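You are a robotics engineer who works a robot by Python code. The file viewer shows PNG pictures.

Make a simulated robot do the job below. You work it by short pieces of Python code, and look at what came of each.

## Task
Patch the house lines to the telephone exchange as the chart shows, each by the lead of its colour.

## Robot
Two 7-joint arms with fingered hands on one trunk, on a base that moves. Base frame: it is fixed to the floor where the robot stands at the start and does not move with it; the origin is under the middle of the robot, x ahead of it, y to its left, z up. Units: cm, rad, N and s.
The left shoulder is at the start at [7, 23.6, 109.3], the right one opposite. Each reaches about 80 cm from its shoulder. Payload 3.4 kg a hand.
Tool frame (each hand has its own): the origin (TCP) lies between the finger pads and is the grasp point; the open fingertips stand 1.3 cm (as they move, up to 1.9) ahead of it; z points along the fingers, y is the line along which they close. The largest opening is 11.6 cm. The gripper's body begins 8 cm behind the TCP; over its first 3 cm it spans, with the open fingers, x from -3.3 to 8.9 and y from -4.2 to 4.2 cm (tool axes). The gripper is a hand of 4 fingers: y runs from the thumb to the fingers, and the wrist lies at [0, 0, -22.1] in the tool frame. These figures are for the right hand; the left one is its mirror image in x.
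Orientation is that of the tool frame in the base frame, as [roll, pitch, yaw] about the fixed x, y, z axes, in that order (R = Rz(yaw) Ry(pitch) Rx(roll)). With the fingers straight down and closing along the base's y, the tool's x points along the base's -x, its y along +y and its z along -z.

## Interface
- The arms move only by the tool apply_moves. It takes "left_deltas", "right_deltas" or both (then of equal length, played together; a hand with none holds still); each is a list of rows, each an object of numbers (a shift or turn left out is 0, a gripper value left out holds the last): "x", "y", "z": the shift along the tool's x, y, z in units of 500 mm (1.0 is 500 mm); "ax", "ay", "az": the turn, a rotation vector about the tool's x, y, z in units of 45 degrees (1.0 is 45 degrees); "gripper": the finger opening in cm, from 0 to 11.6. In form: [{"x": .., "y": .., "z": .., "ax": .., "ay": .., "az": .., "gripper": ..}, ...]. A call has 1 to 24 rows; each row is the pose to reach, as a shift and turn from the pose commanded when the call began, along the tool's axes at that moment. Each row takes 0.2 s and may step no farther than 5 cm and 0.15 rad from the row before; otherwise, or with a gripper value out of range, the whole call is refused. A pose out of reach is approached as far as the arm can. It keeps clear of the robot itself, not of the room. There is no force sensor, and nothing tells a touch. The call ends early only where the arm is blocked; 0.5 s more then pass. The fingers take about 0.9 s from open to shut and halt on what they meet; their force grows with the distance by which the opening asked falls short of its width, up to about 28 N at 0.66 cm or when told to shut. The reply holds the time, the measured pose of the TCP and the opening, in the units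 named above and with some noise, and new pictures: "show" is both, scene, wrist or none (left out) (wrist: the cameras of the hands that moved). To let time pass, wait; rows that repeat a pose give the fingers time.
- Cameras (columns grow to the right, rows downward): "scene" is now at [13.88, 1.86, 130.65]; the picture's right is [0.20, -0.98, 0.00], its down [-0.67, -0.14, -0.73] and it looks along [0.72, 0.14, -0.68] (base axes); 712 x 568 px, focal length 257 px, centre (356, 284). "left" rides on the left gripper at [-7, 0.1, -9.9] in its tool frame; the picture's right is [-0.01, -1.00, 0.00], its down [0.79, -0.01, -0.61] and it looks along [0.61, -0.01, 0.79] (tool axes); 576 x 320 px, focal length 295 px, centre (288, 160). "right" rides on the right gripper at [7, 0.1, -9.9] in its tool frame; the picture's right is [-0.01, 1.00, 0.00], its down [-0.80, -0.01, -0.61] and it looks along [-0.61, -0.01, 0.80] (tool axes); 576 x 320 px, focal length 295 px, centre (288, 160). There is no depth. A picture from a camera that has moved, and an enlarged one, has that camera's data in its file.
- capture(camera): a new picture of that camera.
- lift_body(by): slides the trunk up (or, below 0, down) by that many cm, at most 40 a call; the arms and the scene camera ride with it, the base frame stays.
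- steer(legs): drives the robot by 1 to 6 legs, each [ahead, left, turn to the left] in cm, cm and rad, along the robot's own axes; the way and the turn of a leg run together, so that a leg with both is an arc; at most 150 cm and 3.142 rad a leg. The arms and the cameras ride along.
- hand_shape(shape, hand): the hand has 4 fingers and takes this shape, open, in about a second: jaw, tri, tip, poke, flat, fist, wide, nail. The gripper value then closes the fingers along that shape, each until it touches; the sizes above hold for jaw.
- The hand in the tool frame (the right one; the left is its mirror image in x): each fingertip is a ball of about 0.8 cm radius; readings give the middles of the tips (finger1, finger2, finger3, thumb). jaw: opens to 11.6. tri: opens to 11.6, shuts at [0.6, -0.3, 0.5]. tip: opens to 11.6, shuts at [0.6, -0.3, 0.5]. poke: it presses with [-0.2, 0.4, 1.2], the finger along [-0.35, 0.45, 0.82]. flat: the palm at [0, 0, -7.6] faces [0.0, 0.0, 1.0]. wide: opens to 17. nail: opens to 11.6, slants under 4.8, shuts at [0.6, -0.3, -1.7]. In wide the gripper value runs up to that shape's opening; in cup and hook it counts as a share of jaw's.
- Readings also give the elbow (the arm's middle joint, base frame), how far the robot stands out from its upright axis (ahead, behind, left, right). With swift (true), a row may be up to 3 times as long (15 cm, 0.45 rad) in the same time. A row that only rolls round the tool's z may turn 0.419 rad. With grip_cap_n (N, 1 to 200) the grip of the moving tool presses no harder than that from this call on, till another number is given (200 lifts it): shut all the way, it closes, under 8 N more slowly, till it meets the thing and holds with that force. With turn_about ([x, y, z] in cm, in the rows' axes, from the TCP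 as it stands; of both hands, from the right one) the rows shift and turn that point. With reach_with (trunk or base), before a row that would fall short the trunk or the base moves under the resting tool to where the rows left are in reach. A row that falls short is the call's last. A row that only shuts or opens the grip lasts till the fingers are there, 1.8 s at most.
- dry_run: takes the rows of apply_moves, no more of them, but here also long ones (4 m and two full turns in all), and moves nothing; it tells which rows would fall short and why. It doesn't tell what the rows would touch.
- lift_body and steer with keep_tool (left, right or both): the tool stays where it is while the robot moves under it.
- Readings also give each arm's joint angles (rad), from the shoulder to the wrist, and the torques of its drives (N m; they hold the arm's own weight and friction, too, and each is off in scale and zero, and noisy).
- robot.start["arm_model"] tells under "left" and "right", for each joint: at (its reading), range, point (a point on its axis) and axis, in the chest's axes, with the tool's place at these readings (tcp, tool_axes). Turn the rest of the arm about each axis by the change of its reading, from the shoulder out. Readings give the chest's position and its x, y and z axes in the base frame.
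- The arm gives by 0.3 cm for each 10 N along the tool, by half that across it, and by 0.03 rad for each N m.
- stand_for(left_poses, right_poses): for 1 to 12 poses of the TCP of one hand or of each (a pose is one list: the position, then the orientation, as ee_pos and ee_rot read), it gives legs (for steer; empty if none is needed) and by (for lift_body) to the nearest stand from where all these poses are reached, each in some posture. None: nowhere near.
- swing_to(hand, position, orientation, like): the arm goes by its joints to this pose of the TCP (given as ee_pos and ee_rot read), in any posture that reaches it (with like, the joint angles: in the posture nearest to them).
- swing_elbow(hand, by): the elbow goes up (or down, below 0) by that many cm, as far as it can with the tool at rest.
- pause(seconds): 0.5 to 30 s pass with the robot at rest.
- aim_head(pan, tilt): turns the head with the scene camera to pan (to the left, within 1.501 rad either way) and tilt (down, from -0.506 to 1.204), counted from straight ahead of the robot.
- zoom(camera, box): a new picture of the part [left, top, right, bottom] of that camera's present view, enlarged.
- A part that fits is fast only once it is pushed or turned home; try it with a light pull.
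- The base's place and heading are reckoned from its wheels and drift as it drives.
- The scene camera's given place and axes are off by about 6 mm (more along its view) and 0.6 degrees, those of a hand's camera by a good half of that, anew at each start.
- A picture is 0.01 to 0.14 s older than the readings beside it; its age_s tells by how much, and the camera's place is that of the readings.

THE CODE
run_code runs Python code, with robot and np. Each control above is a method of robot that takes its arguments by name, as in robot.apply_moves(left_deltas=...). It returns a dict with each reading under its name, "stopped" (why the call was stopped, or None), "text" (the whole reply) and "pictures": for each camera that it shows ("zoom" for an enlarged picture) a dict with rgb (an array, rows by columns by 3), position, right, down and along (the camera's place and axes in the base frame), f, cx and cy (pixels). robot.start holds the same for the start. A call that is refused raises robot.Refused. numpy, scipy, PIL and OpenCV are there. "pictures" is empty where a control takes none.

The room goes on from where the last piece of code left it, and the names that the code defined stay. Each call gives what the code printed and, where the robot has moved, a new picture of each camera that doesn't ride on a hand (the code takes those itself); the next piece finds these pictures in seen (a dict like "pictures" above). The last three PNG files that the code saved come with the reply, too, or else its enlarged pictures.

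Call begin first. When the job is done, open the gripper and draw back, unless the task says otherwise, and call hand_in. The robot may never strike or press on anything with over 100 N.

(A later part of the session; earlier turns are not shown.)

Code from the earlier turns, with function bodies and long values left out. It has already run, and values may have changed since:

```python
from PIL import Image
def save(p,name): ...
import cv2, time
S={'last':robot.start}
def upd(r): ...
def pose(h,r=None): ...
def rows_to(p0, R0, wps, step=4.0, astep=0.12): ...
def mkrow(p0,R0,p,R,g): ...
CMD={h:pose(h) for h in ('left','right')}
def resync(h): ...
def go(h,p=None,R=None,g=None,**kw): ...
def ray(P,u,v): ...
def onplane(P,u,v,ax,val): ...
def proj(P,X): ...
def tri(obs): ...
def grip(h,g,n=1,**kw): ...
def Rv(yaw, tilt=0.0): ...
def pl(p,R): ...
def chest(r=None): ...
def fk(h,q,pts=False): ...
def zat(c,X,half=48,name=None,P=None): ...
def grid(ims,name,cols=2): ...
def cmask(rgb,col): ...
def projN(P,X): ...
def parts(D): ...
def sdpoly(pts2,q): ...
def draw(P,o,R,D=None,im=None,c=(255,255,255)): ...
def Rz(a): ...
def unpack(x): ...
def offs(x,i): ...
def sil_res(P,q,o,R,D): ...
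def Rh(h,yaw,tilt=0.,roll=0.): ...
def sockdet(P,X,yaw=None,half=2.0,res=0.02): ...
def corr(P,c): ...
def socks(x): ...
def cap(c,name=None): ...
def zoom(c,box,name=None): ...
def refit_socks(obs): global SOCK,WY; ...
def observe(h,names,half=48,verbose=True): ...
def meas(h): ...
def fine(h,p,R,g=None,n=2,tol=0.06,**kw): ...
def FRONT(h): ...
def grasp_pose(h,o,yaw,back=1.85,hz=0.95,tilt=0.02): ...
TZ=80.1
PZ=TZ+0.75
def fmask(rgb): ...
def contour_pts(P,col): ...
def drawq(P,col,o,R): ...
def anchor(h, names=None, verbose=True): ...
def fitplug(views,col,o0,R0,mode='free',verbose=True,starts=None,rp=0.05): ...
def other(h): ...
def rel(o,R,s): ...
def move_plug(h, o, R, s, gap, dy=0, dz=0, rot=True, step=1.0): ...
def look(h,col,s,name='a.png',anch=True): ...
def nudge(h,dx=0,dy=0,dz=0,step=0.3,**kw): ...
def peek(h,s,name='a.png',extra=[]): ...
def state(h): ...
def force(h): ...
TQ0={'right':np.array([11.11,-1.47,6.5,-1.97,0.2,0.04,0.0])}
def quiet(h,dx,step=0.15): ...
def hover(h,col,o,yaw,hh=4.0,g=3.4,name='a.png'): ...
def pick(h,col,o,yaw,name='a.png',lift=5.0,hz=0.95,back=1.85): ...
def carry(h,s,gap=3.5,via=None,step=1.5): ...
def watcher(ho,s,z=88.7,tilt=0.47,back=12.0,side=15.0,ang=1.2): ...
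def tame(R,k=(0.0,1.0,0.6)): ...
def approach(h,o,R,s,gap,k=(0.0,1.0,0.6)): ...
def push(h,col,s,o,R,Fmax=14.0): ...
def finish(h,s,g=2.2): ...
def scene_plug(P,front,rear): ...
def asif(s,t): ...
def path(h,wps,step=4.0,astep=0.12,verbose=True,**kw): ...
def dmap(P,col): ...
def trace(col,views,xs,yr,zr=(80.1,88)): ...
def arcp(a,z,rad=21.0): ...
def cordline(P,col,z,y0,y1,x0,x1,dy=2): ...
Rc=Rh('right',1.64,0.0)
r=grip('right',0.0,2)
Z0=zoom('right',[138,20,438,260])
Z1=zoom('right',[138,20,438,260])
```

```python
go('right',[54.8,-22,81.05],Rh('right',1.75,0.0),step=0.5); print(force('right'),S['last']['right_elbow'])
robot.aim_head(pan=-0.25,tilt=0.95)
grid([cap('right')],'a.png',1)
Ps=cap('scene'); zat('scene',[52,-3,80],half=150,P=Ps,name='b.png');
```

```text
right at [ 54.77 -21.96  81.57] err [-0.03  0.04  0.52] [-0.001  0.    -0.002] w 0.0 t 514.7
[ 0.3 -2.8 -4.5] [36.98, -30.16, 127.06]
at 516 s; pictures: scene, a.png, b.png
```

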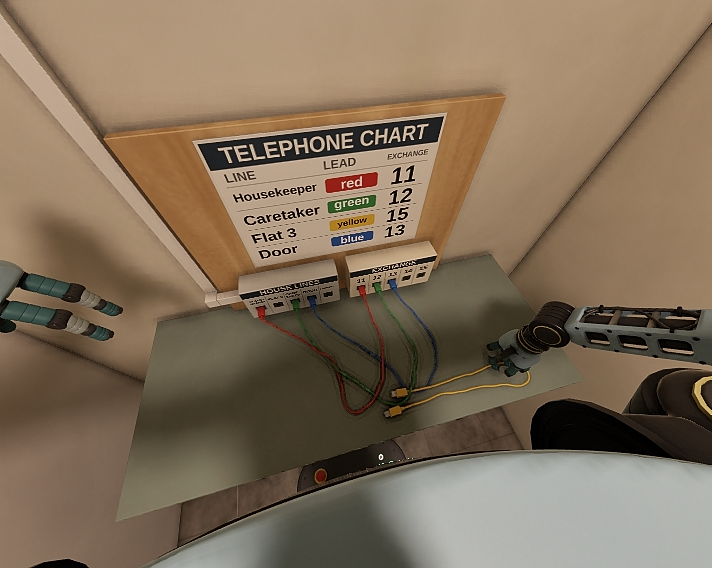

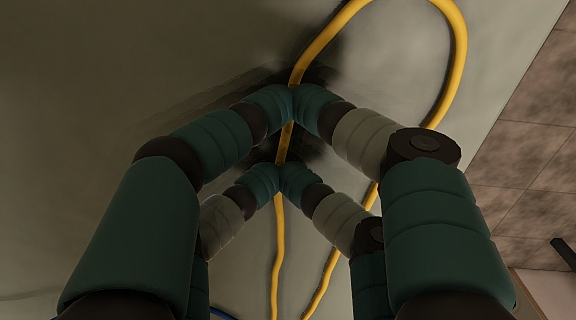

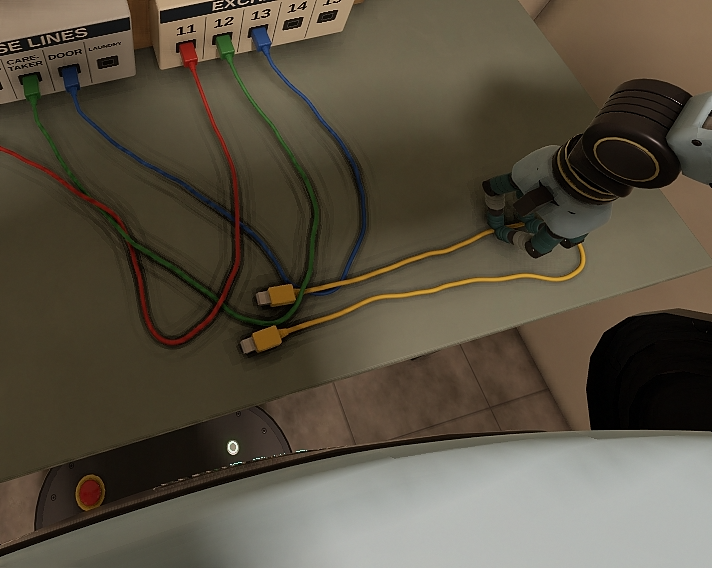

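```python
go('right',[56.5,-28,81.08],Rh('right',1.8,0.0),step=0.5); print(force('right'),S['last']['right_elbow'])
Ps=cap('scene'); zat('scene',[54,-3,80],half=150,P=Ps,name='a.png')
go('right',[58,-33,81.08],Rh('right',1.85,0.0),step=0.5); print(force('right'),S['last']['right_elbow'])
Ps=cap('scene'); zat('scene',[54,-10,80],half=150,P=Ps,name='b.png');
```

```text
Traceback (most recent call last):
  File "code84", line 1, in <module>
    go('right',[56.5,-28,81.08],Rh('right',1.8,0.0),step=0.5); print(force('right'),S['last']['right_elbow'])
    ~~^^^^^^^^^^^^^^^^^^^^^^^^^^^^^^^^^^^^^^^^^^^^^^^^^^^^^^^
  File "code2", line 49, in go
    return path(h,[(p,R,g)],**kw)
  File "code73", line 13, in path
    resync(h); raise RuntimeError('fell short %s %s %s %s'%(r['stopped'],e.round(1),r[h+'_joint angles'],r['text'][-300:]))
               ^^^^^^^^^^^^^^^^^^^^^^^^^^^^^^^^^^^^^^^^^^^^^^^^^^^^^^^^^^^^^^^^^^^^^^^^^^^^^^^^^^^^^^^^^^^^^^^^^^^^^^^^^^^^
RuntimeError: fell short None [-0.4  1.2  0.4] [0.812, 1.637, -1.724, 1.813, 1.326, -0.682, -3.0] : [5.934, 0.0]
trunk travel left (down, up): [-78.7, 15.3]
robot x, y, heading: [27.06, 20.23, 0.065]
stands out: [42.4, 26.3, 57.0, 58.2]
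chest position: [27.13, 20.16, 128.67]
chest axes: [[0.9979, 0.0647, -0.0011], [-0.0647, 0.9979, -0.0003], [0.0011, 0.0004, 1.0]]
head pan, tilt: [-0.251, 0.949]
at 521 s; pictures: scene
```

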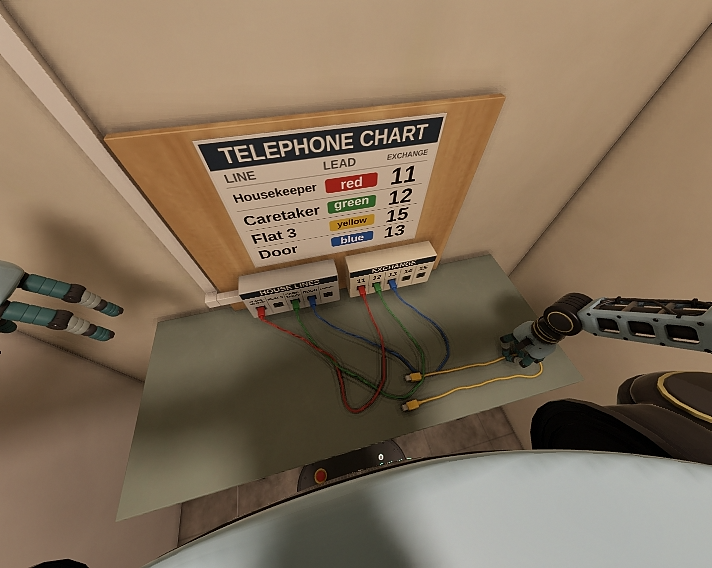

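```python
print(pose('right')[0],force('right'),S['last']['right_elbow'])
Ps=cap('scene'); zat('scene',[54,0,80],half=62,P=Ps,name='a.png')
zat('right',[54,0,81],half=60,name='b.png');
```

```text
[ 56.11 -26.76  81.5 ] [ 0.2 -3.1 -1.1] [37.57, -30.36, 127.67]
at 521 s; pictures: a.png, b.png
```

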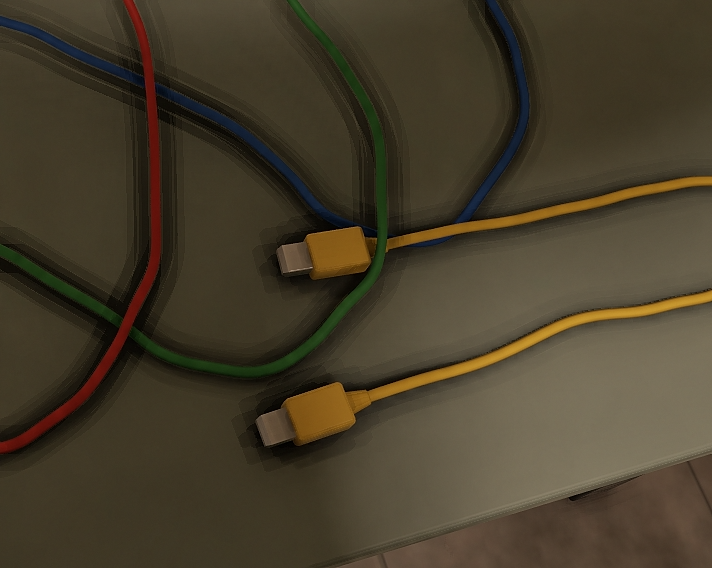

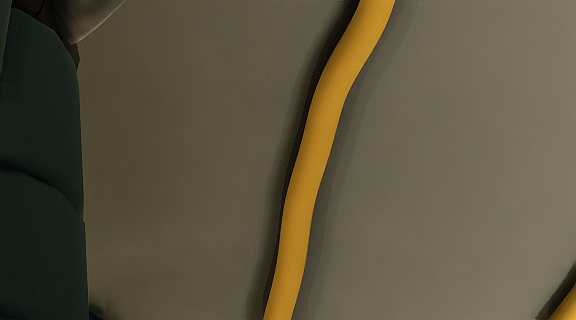

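```python
p=pose('right')[0]
go('right',[56.1,-26.8,p[2]-0.05],Rh('right',1.55,0.0),step=0.5,astep=0.04); print(force('right'),S['last']['right_joint angles'])
go('right',[56.8,-31,p[2]-0.05],Rh('right',1.4,0.0),step=0.4,astep=0.04); print(force('right'),S['last']['right_joint angles'],S['last']['right_elbow'])
Ps=cap('scene'); zat('scene',[54,-3,80],half=80,P=Ps,name='a.png'); cap('right','b.png');
```

```text
right at [ 56.34 -26.76  81.53] err [0.24 0.04 0.08] [0.005 0.001 0.01 ] w 0.0 t 522.8
[-1.6 -3.4 -0.2] [0.787, 1.651, -1.688, 1.817, 1.36, -0.688, -2.803]
right at [ 56.97 -31.01  81.48] err [ 0.17 -0.01  0.03] [0.005 0.001 0.012] w 0.0 t 525.4
[-0.7 -5.3  3.2] [0.784, 1.641, -1.674, 1.667, 1.541, -0.681, -2.882] [37.93, -30.24, 127.12]
at 526 s; pictures: scene, a.png, b.png
```

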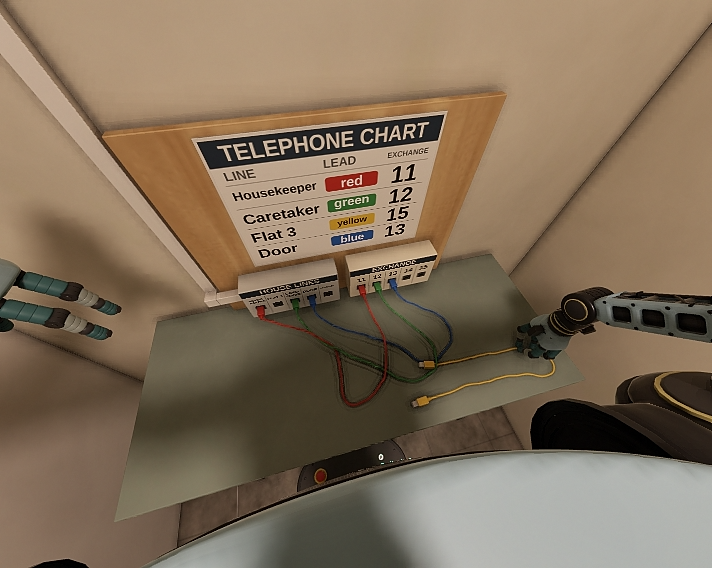

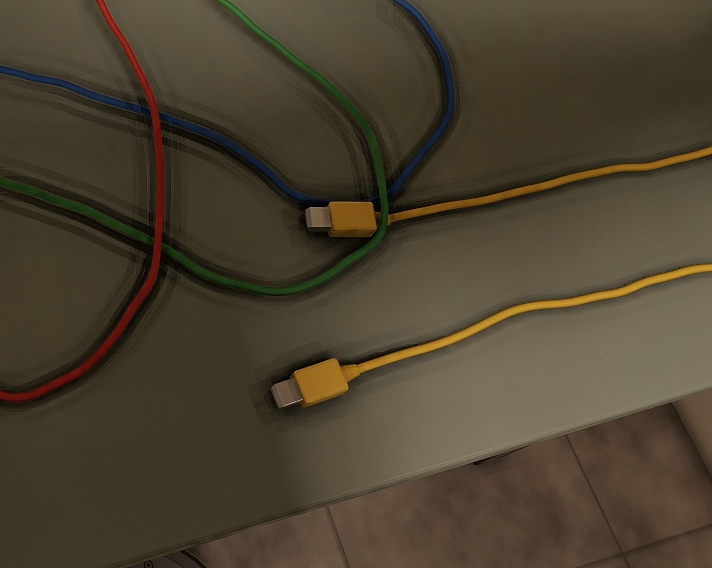

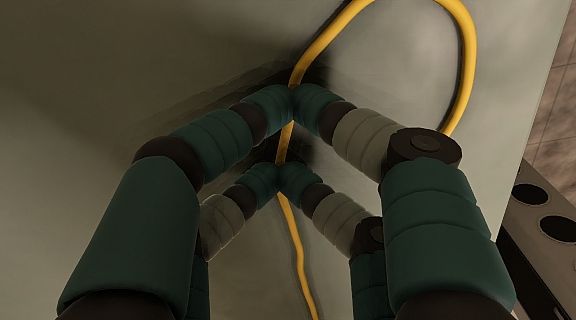

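```python
r=grip('right',2.6,2,grip_cap_n=200)
go('right',CMD['right'][0]+[0,0,6],Rh('right',1.3),step=1.0)
go('right',[61,-14,91],Rh('right',1.3,0.1),g=11.6,step=2.5); print(S['last']['right_joint angles'])
meas('right'); Pa=cap('right'); Za=zat('right',[59,-3,81.5],half=170,P=Pa)
go('right',[60,-6,92],Rh('right',1.4,-0.1),step=2.5); print(S['last']['right_joint angles'])
meas('right'); Pb=cap('right'); Zb=zat('right',[59,-3,81.5],half=170,P=Pb)
for col in ('green','blue'): print(col); print(trace(col,[Za,Zb],np.arange(54,70,1.5),(-12,1.5)).round(1))
grid([Pa,Za,Pb,Zb],'a.png')
```

```text
right at [ 56.9  -31.17  87.13] err [ 0.1  -0.17 -0.32] [ 0.003 -0.     0.01 ] w 2.59 t 528.8
right at [ 61.06 -14.05  90.82] err [ 0.06 -0.05 -0.18] [0.008 0.    0.005] w 11.61 t 531.0
[0.794, 1.653, -1.37, 2.168, 1.351, -0.986, -2.253]
right at [60.02 -5.92 92.15] err [0.02 0.08 0.15] [ 0.004 -0.001  0.007] w 11.61 t 533.1
[0.819, 1.346, -1.328, 2.32, 1.079, -1.415, -1.897]
green
[[54.   1.3 80.6 15.4]
 [55.5 -0.2 81.  15.5]
 [57.  -0.9 81.2 10.4]
 [58.5 -1.4 81.3 18. ]
 [60.  -2.  81.5 18. ]
 [61.5 -2.3 81.8 18.2]
 [63.  -2.  82.1 19. ]
 [64.5 -1.5 82.5 19.3]
 [66.  -0.6 82.9 17. ]
 [67.5  0.1 83.5 17.7]
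 [69.   1.  84.1 16. ]]
blue
[[ 54.  -12.   80.1   0. ]
 [ 55.5 -12.   80.1   0. ]
 [ 57.   -4.3  82.3  24.8]
 [ 58.5  -8.   87.9  17.9]
 [ 60.   -8.3  80.1  16.1]
 [ 61.5  -9.8  80.1   6.6]
 [ 63.  -12.   80.1   0. ]
 [ 64.5 -12.   80.1   0. ]
 [ 66.  -12.   80.1   0. ]
 [ 67.5 -10.9  80.6   3. ]
 [ 69.  -10.4  81.   33.6]]
at 534 s; pictures: scene, a.png
```

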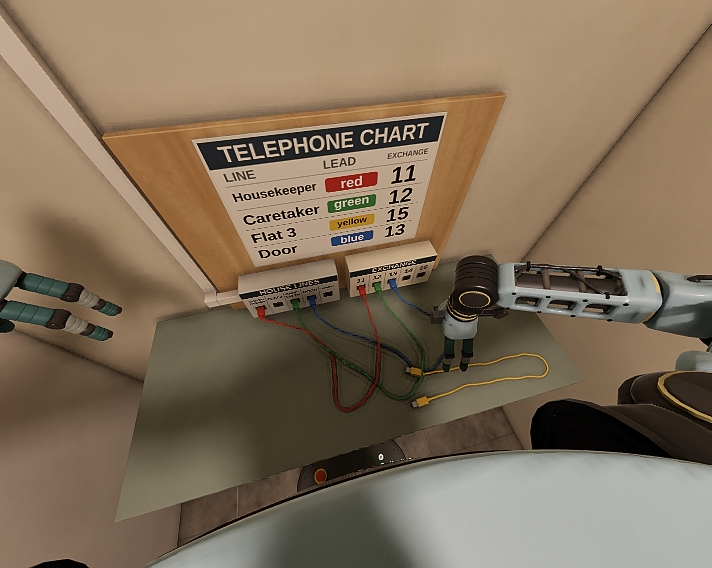

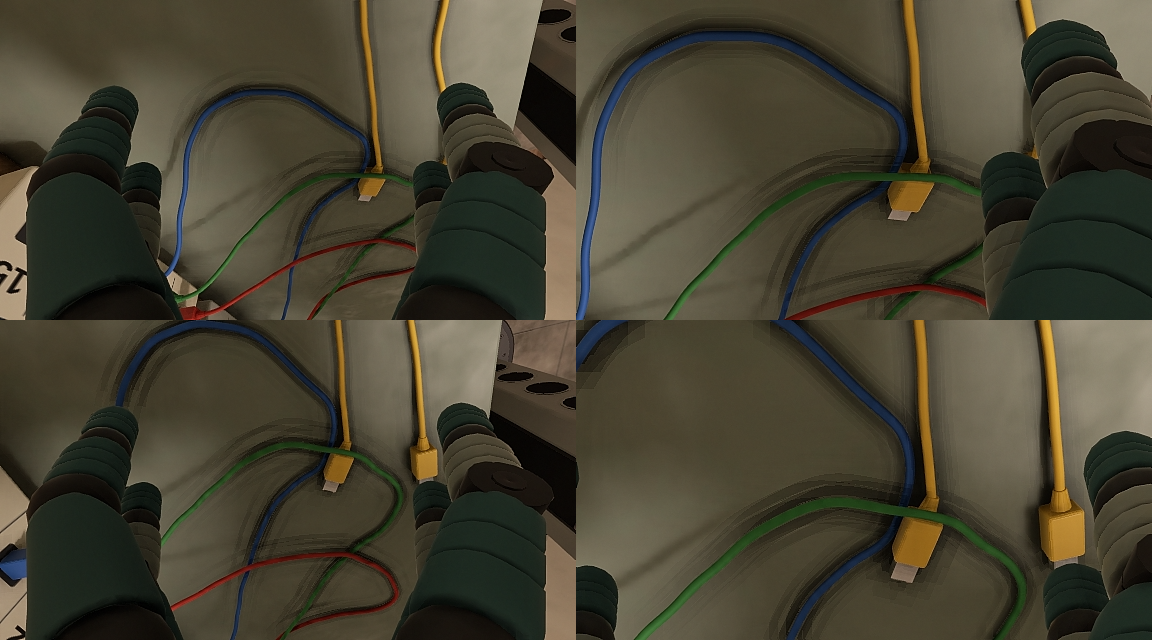

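```python
Rc=Rh('right',0.38,0.0)
go('right',[63.9,-1.6,88],Rc,g=3.2,step=2); print(S['last']['right_joint angles'])
go('right',[63.9,-1.6,84.8],Rc,step=1.0); Z0=zoom('right',[138,20,438,260])
go('right',[63.9,-1.6,81.65],Rc,step=0.6); Z1=zoom('right',[138,20,438,260])
grid([Z0,Z1],'a.png')
```

```text
right at [63.8  -1.66 87.89] err [-0.1  -0.06 -0.11] [0.004 0.005 0.01 ] w 3.14 t 535.9
[0.766, 1.141, -1.306, 2.114, 1.049, -1.335, -0.906]
right at [63.83 -1.52 84.95] err [-0.07  0.08  0.15] [0.004 0.005 0.011] w 3.14 t 537.2
right at [63.91 -1.44 81.68] err [0.01 0.16 0.03] [0.004 0.005 0.011] w 3.14 t 538.9
at 539 s; pictures: scene, a.png
```

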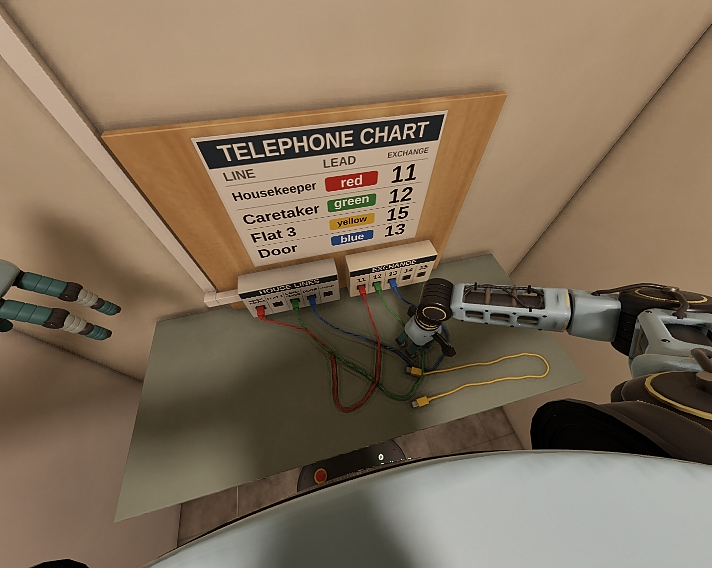

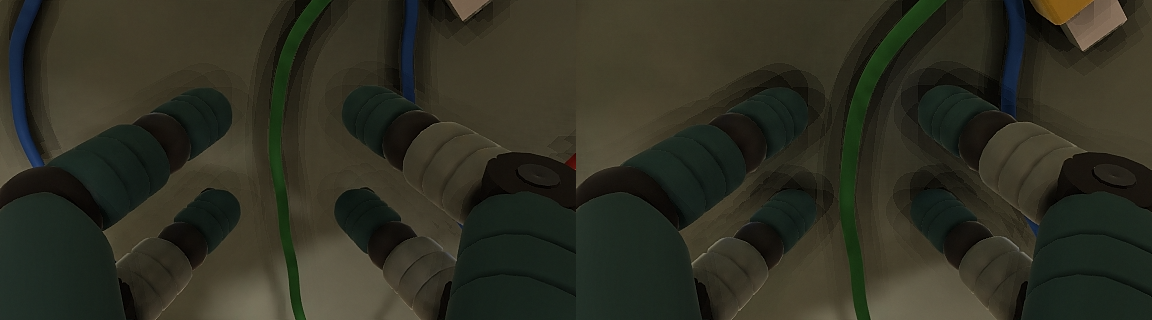

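```python
go('right',[63.9,-1.6,81.5],Rc,step=0.6)
r=grip('right',0.0,1,grip_cap_n=4); print(r['right_fingertips'])
go('right',[63.9,-1.0,86.5],Rc,step=0.6); Z0=cap('right')
go('right',[63.2,4.5,86.5],Rh('right',0.0,0.0),step=0.7); Z1=cap('right')
grid([Z0,Z1],'a.png'); Ps=cap('scene'); zat('scene',[58,5,80],half=100,P=Ps,name='b.png');
```

```text
right at [63.86 -1.56 81.68] err [-0.04  0.04  0.18] [0.004 0.005 0.011] w 3.14 t 539.4
[[1.88, 0.6, 0.44], [-1.86, 0.6, 0.41], [-2.01, -0.63, 0.5], [1.84, -0.57, 0.47]]
right at [63.8  -1.08 86.57] err [-0.1  -0.08  0.07] [0.004 0.005 0.01 ] w 0.01 t 543.7
right at [63.13  4.52 86.52] err [-0.07  0.02  0.02] [0.004 0.007 0.008] w 0.01 t 546.0
at 546 s; pictures: scene, a.png, b.png
```

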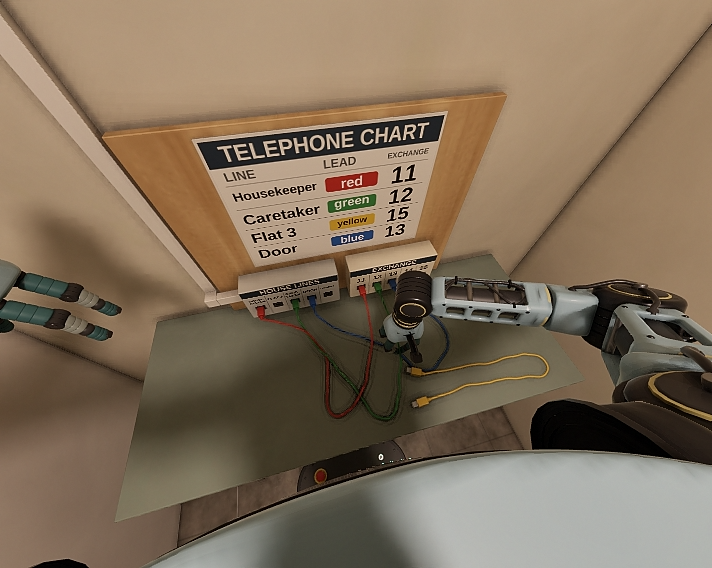

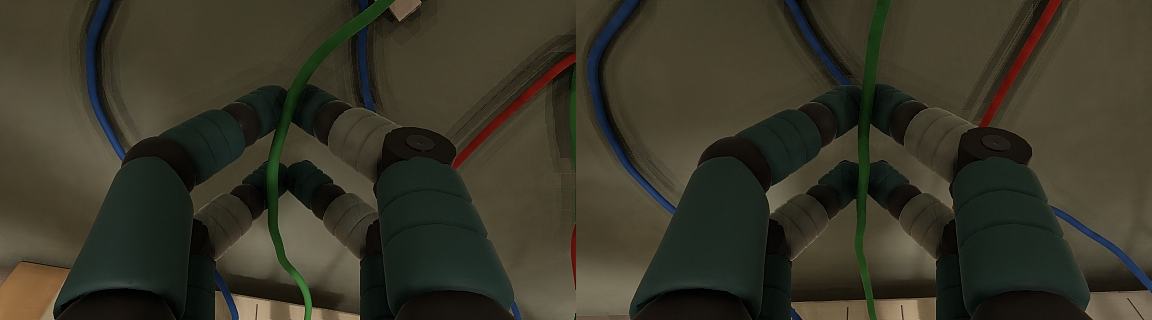

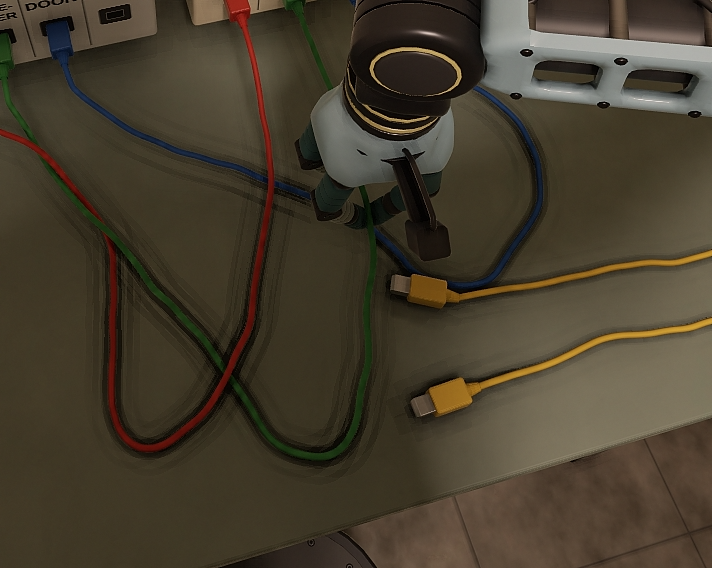

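```python
go('right',[63.0,5.8,84.3],Rh('right',-0.1,0.0),step=0.6)
r=grip('right',3.6,2,grip_cap_n=200); Z0=cap('right')
go('right',[63.0,5.8,90],step=0.8); Z1=cap('right')
grid([Z0,Z1],'a.png'); Ps=cap('scene'); zat('scene',[58,5,80],half=100,P=Ps,name='b.png');
```

```text
right at [62.84  5.83 84.54] err [-0.16  0.03  0.24] [0.012 0.003 0.008] w 0.01 t 547.4
right at [62.87  5.89 89.94] err [-0.13  0.09 -0.06] [0.012 0.003 0.008] w 3.59 t 550.6
at 551 s; pictures: scene, a.png, b.png
```

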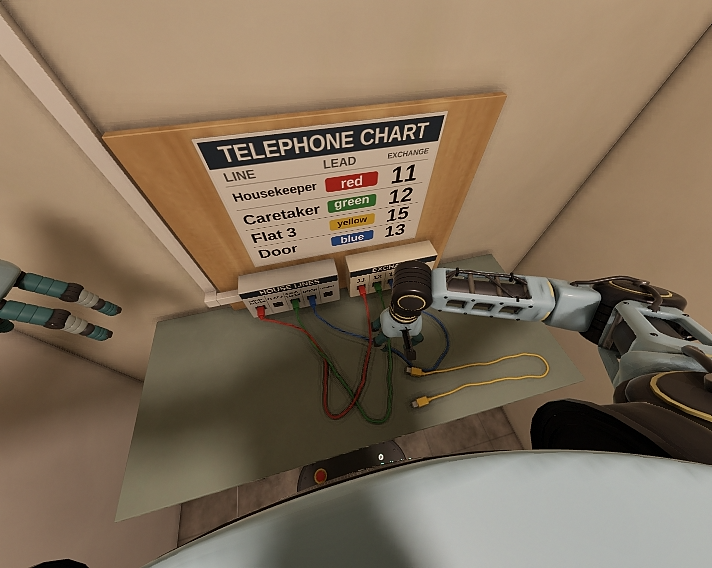

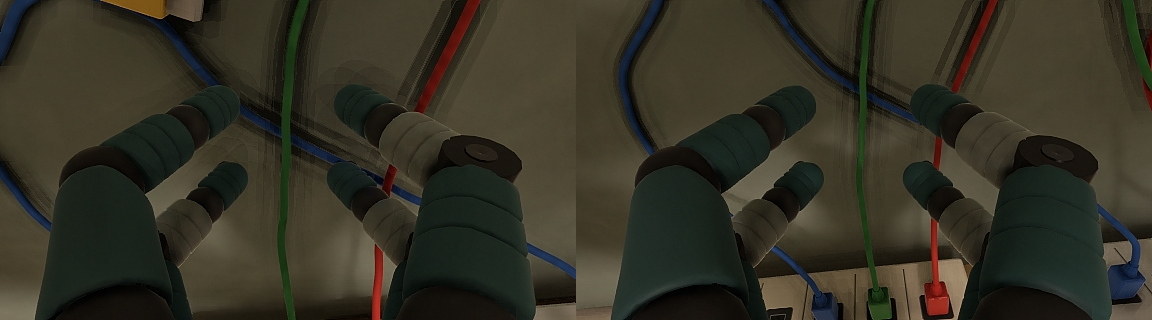

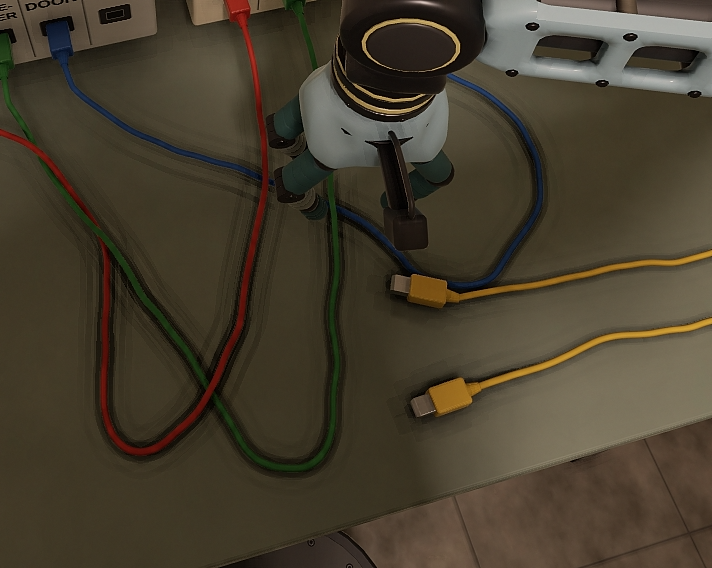

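```python
go('right',[60,-8,92],Rh('right',0.9),step=2.5)
go('right',[56,-12,89],Rh('right',1.45),g=3.0,step=2.5); print(S['last']['right_joint angles'])
meas('right'); P=cap('right'); Ps=cap('scene')
print('Y',cordline(P,'yellow',TZ+0.22,-16,4,44,62)); print('B',cordline(P,'blue',TZ+0.22,-12,6,44,68))
print('Ys',cordline(Ps,'yellow',TZ+0.22,-40,-14,44,62,2))
Image.fromarray(cv2.resize(P['rgb'],None,fx=2,fy=2)).save('a.png')
```

```text
right at [59.94 -8.16 91.87] err [-0.06 -0.16 -0.13] [0.012 0.003 0.01 ] w 3.59 t 552.9
right at [ 55.89 -12.1   88.8 ] err [-0.11 -0.1  -0.2 ] [0.011 0.    0.005] w 3.08 t 554.5
[0.613, 1.655, -1.339, 2.327, 1.084, -1.005, -2.138]
Y {-16.0: [55.9], -14.0: [51.2, 56.0], -12.0: [51.5, 55.9], -10.0: [55.9], -8.0: [55.9], -6.0: [55.9], -4.0: [50.3, 56.0], -2.0: [50.1, 56.0], 0.0: [56.5], 2.0: [57.1]}
B {-12.0: [], -10.0: [], -8.0: [59.6], -6.0: [58.0], -4.0: [56.8], -2.0: [56.9], 0.0: [57.8], 2.0: [60.4], 4.0: [62.7]}
Ys {-40.0: [], -38.0: [], -36.0: [], -34.0: [], -32.0: [], -30.0: [], -28.0: [], -26.0: [], -24.0: [], -22.0: [], -20.0: [], -18.0: [], -16.0: []}
at 555 s; pictures: scene, a.png
```

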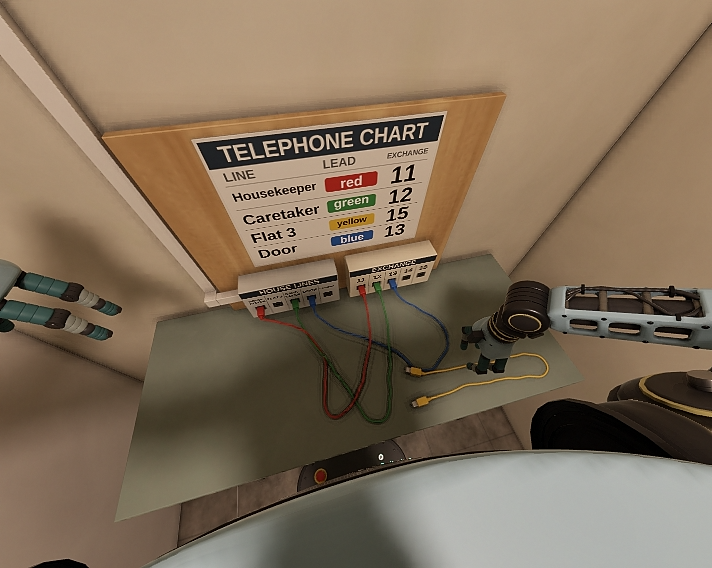

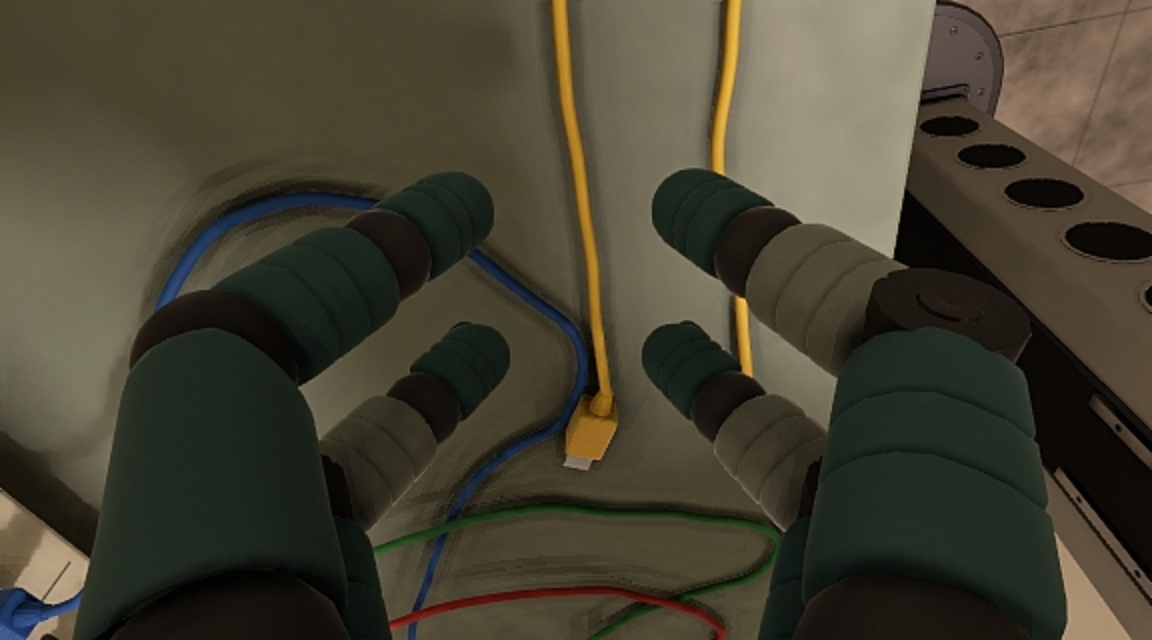

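```python
Rc=Rh('right',1.57,0.0)
go('right',[55.95,-12.3,83],Rc,step=1.5)
go('right',[55.95,-12.3,81.9],Rc,step=0.5); TQ0['right']=np.array(S['last']['right_joint torques'])
for z in np.arange(81.65,80.8,-0.12):
    go('right',[55.95,-12.3,z],Rc,step=0.2,verbose=False); F=force('right')
    print(round(z,2),pose('right')[0].round(2),F)
    if F[2]<-2.3: break
r=grip('right',0.0,1,grip_cap_n=8); r=grip('right',0.0,2); print(r['right_fingertips'],force('right'))
go('right',[55.0,-16.5,z],Rc,step=0.4); Z0=cap('right')
go('right',[54.8,-21.5,z],Rh('right',1.55,0.0),step=0.4); Z1=cap('right'); print(force('right'),S['last']['right_joint angles'])
grid([Z0,Z1],'a.png'); Ps=cap('scene'); zat('scene',[54,-12,80],half=130,P=Ps,name='b.png');
```

```text
right at [ 55.88 -12.34  83.03] err [-0.07 -0.04  0.03] [0.011 0.005 0.001] w 3.09 t 556.6
right at [ 55.81 -12.23  81.88] err [-0.14  0.07 -0.02] [0.011 0.005 0.001] w 3.09 t 557.6
81.65 [ 55.91 -12.16  81.64] [ 0.2  0.3 -0.4]
81.53 [ 55.88 -12.34  81.51] [-0.  -0.1  0.2]
81.41 [ 55.88 -12.34  81.47] [ 0.4  0.3 -1.4]
81.29 [ 55.87 -12.34  81.44] [-0.9  0.1 -2.2]
81.17 [ 55.94 -12.08  81.43] [-0.6 -0.4 -5.9]
[[1.91, 0.83, 0.59], [-1.91, 0.57, 0.57], [-1.89, -0.59, 0.59], [1.89, -0.26, 0.57]] [-0.3  0.6 -9.8]
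right at [ 55.14 -16.28  81.57] err [0.14 0.22 0.4 ] [ 0.009 -0.002  0.008] w 0.02 t 566.2
right at [ 54.99 -21.22  81.52] err [0.19 0.28 0.35] [ 0.01  -0.001  0.011] w 0.02 t 569.5
[  0.1  -6.2 -10.5] [0.473, 1.639, -1.414, 1.979, 1.162, -0.695, -2.532]
at 569 s; pictures: scene, a.png, b.png
```

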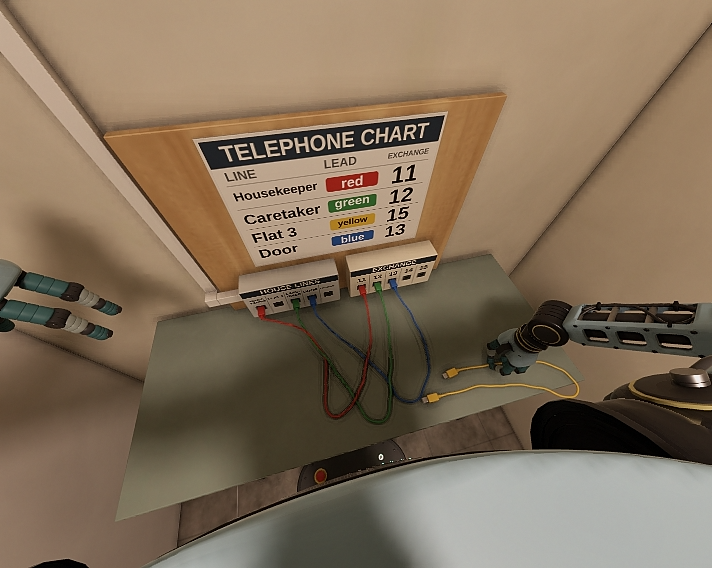

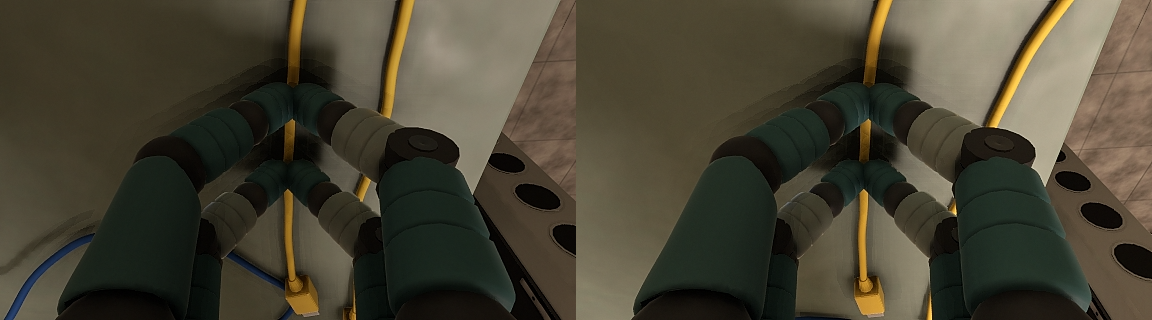

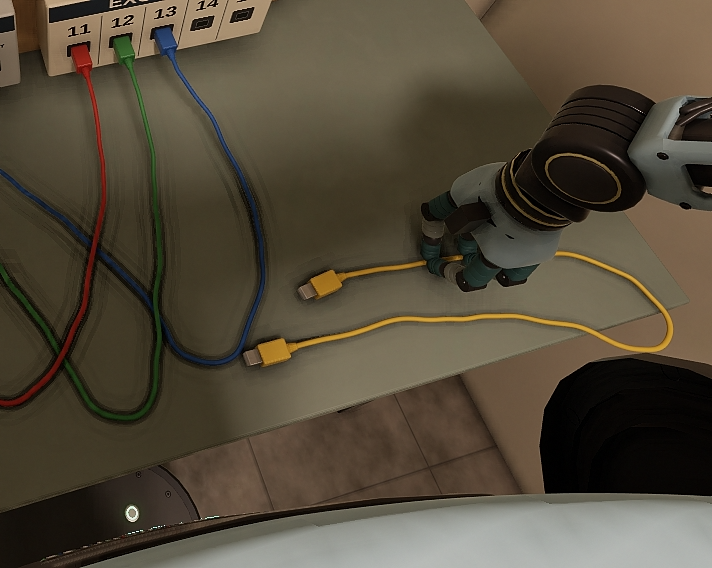

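```python
go('right',CMD['right'][0]+[0,0,0.2],step=0.2,verbose=False)
r=grip('right',3.0,2,grip_cap_n=200)
go('right',CMD['right'][0]+[0,0,5],step=1.0)
Ps=cap('scene'); Zs=zat('scene',[53,-7,80],half=60,P=Ps,name='b.png')
m=cmask(Zs['rgb'],'yellow').astype(np.uint8); m=cv2.morphologyEx(m,cv2.MORPH_OPEN,np.ones((21,21),np.uint8))
n,lab,st,cen=cv2.connectedComponentsWithStats(m); cs=[onplane(Zs,*c,2,PZ+0.2) for c in cen[1:]]; print(cs)
c=max(cs,key=lambda c:c[0])
o,yaw=hover('right','yellow',c+1.3*Rz(1.7)[:,0],1.7,hh=5,g=3.2)
```

```text
right at [ 54.66 -21.53  86.37] err [-0.14 -0.03  0.  ] [0.008 0.001 0.011] w 2.96 t 573.1
[array([54.44707267, -8.88713833, 81.05      ]), array([49.60547616, -1.98234886, 81.05      ])]
right at [ 54.81 -11.37  86.38] err [ 0.05 -0.04 -0.08] [0.004 0.002 0.005] w 3.16 t 574.7
plug [54.6  -7.08 80.85] rpy [0.    0.    1.769] inl [195.] [406]
[0.578, 1.613, -1.389, 2.304, 1.004, -0.953, -2.342]
at 575 s; pictures: scene, b.png, a.png
```

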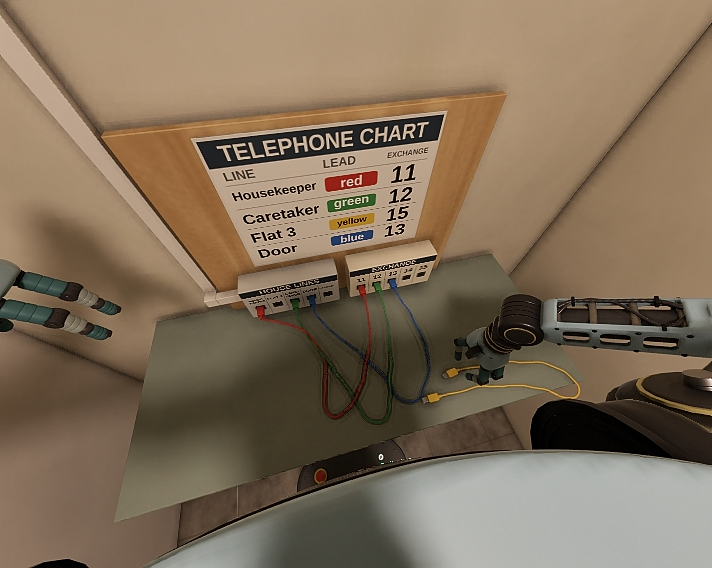

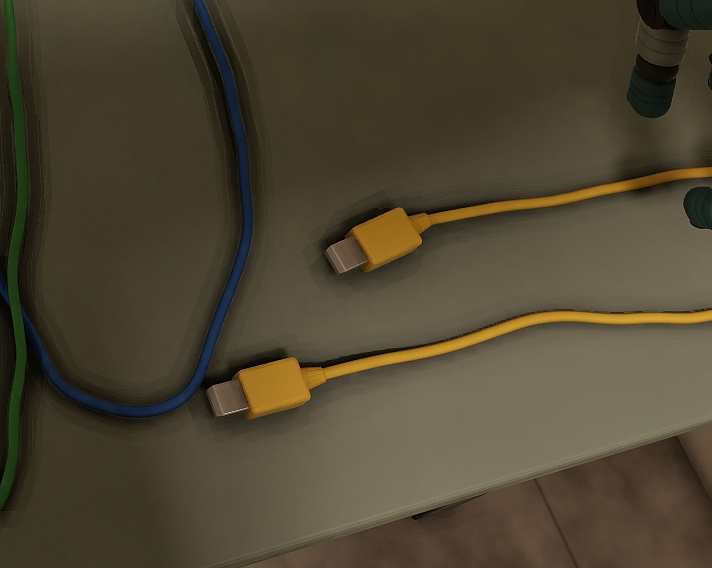

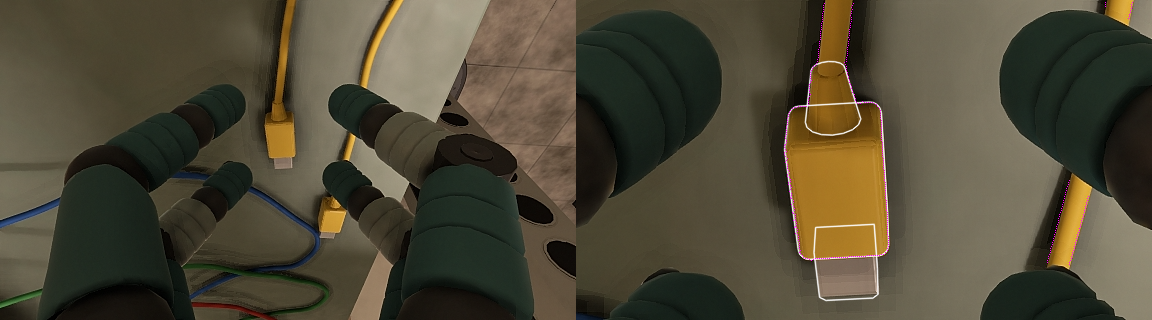

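```python
pick('right','yellow',o,yaw,lift=5,hz=1.0)
go('right',[64,-10,88],Rh('right',0.9,0.02),step=1.0,astep=0.08)
```

```text
bias [-0.06 -0.01  0.01]
down [-0.05 -0.    0.11]
0.0 [[1.93, 0.78, 0.61], [-1.84, 1.36, 0.51], [-1.93, -1.35, 0.45], [1.93, -0.55, 0.53]]
right at [ 55.45 -10.79  86.43] err [ 0.04 -0.03 -0.07] [0.004 0.005 0.004] w 0.0 t 583.1
right at [64.16 -9.96 87.87] err [ 0.16  0.04 -0.13] [0.004 0.004 0.011] w 0.0 t 586.3
at 586 s; pictures: scene, a.png
```

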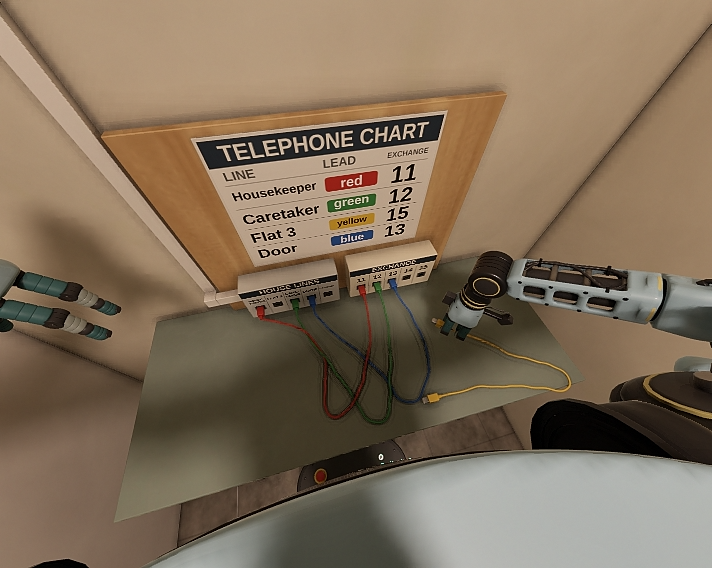

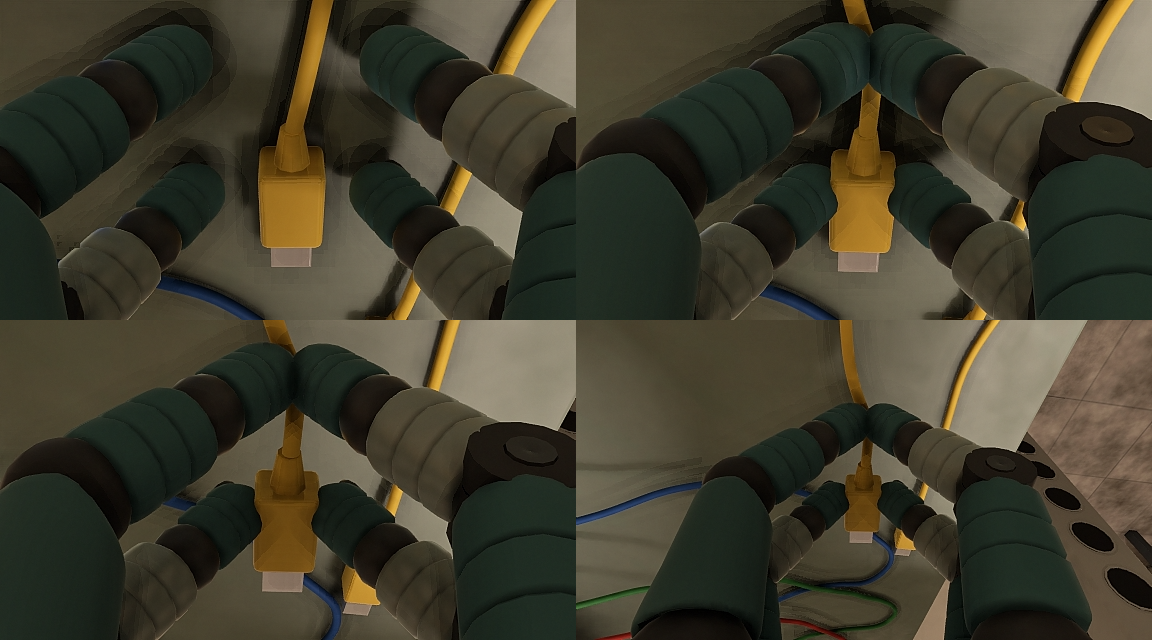

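```python
carry('right','15',gap=3.0,step=1.0)
resync('left')
go('left',[62,30,102],Rh('left',-0.6,0.2))
watcher('left','15',z=91.7,tilt=0.42,back=12.5,side=14.5)
o,R=look('right','yellow','15')
```

```text
right at [73.89 -8.82 88.33] err [-0.11 -0.05  0.06] [ 0.005 -0.004  0.006] w 0.0 t 591.7
[0.803, 1.084, -1.166, 1.717, 1.178, -1.314, -0.963]
left at [ 61.84  29.8  101.91] err [-0.16 -0.2  -0.09] [ 0.005  0.003 -0.001] w 11.54 t 593.9
left at [68.61  5.04 91.67] err [-0.08 -0.4  -0.03] [ 0.001  0.002 -0.002] w 11.54 t 597.1
plug [77.74 -8.78 87.53] rpy [-0.012  0.003  0.023] inl [136. 124.] [260, 198]
tip rel [-3.02 -0.29 -0.09] ang [-0.012  0.003 -0.037] in hand [-3.76 -0.2   0.8 ] anch [ 0.02  0.08 -0.02] [-0.02  0.13 -0.  ]
at 598 s; pictures: scene, a.png
```

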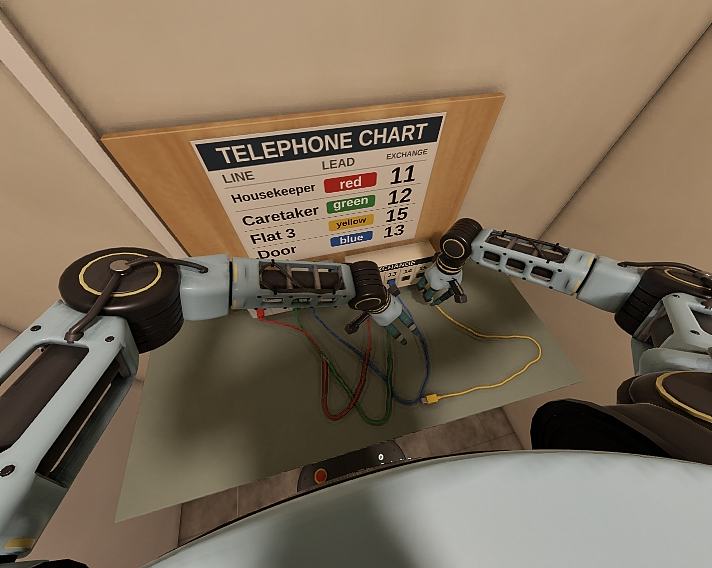

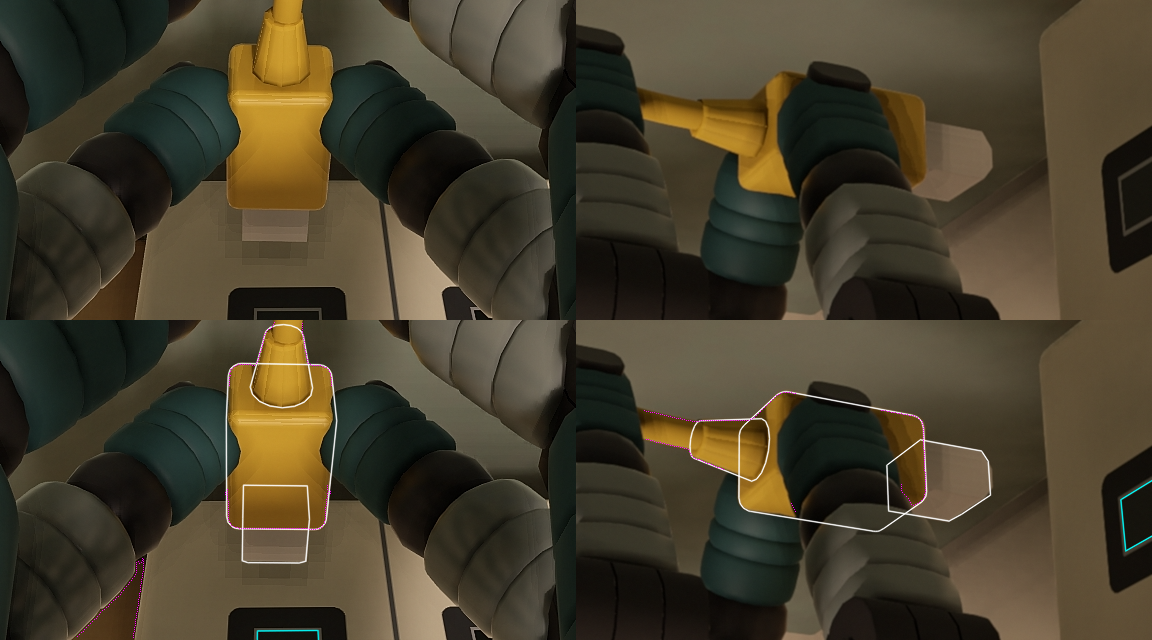

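```python
approach('right',o,R,'15',0.5,k=(0,0.8,0.8))
o,R=look('right','yellow','15')
```

```text
no sockets right
plug [80.24 -8.11 87.7 ] rpy [-0.004 -0.001  0.052] inl [130. 107.] [178, 170]
tip rel [-0.48  0.27  0.09] ang [-0.004 -0.001 -0.008] in hand [-3.69  0.09  0.68] anch [0. 0. 0.] [-0.03  0.13 -0.  ]
at 600 s; pictures: scene, a.png
```

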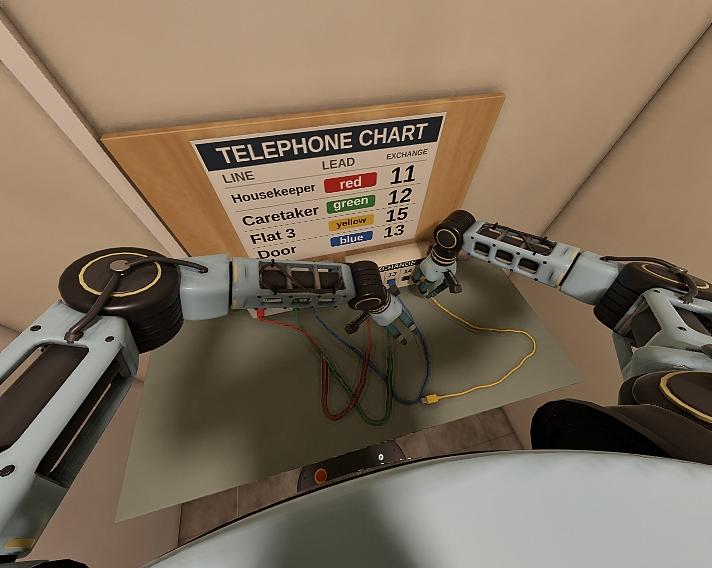

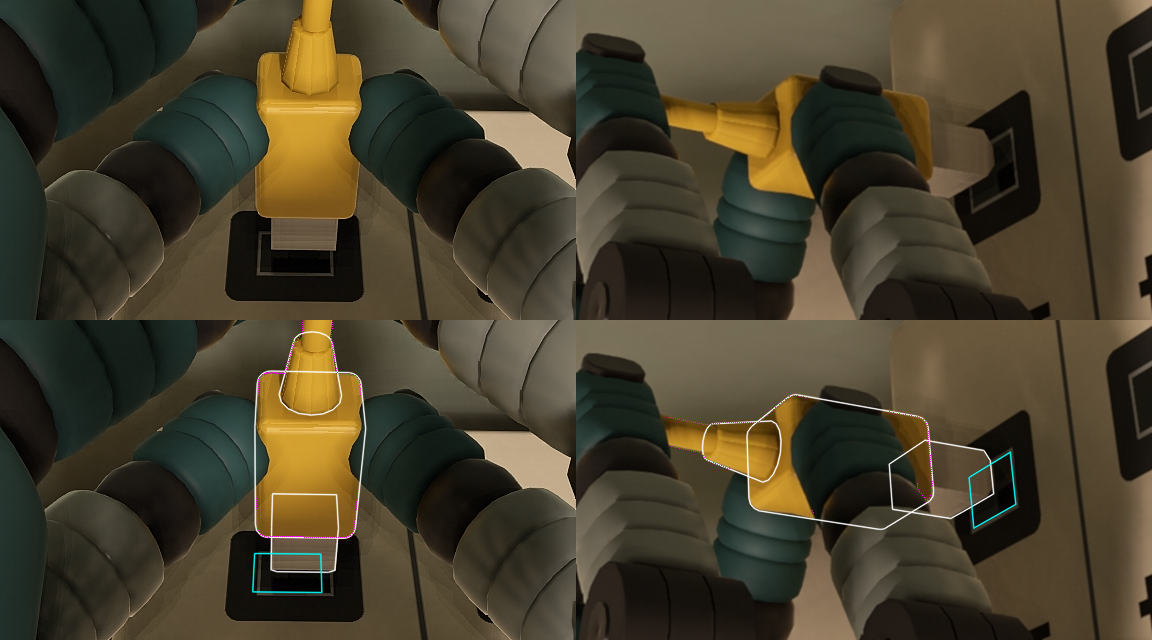

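```python
o,R=push('right','yellow','15',*asif('15',[-0.48,0.18,0.04]))
```

```text
0.2 [-0.1 -0.1  0.8] | 0.55 [2.7 0.6 0.5] | 0.9 [ 5.1  0.8 -0. ] | 1.25 [ 8.1  0.9 -0.4] | 1.4 [10.3  0.4 -0.4] | 1.55 [ 8.6  0.4 -0.6] | 1.7 [ 8.6  0.4 -1. ] | 1.85 [10.4  0.5 -0.3] | 2.0 [13.8  0.6 -0.6] | 2.15 [17.9  1.  -1.3] | 
no sockets right
plug [81.9  -8.25 87.56] rpy [0.003 0.035 0.058] inl [120.  41.] [242, 138]
tip rel [ 1.16  0.04 -0.1 ] ang [ 0.003  0.035 -0.002] in hand [-3.53 -0.12  0.8 ] anch [0. 0. 0.] [-0.01  0.12 -0.01]
at 609 s; pictures: scene, a.png
```

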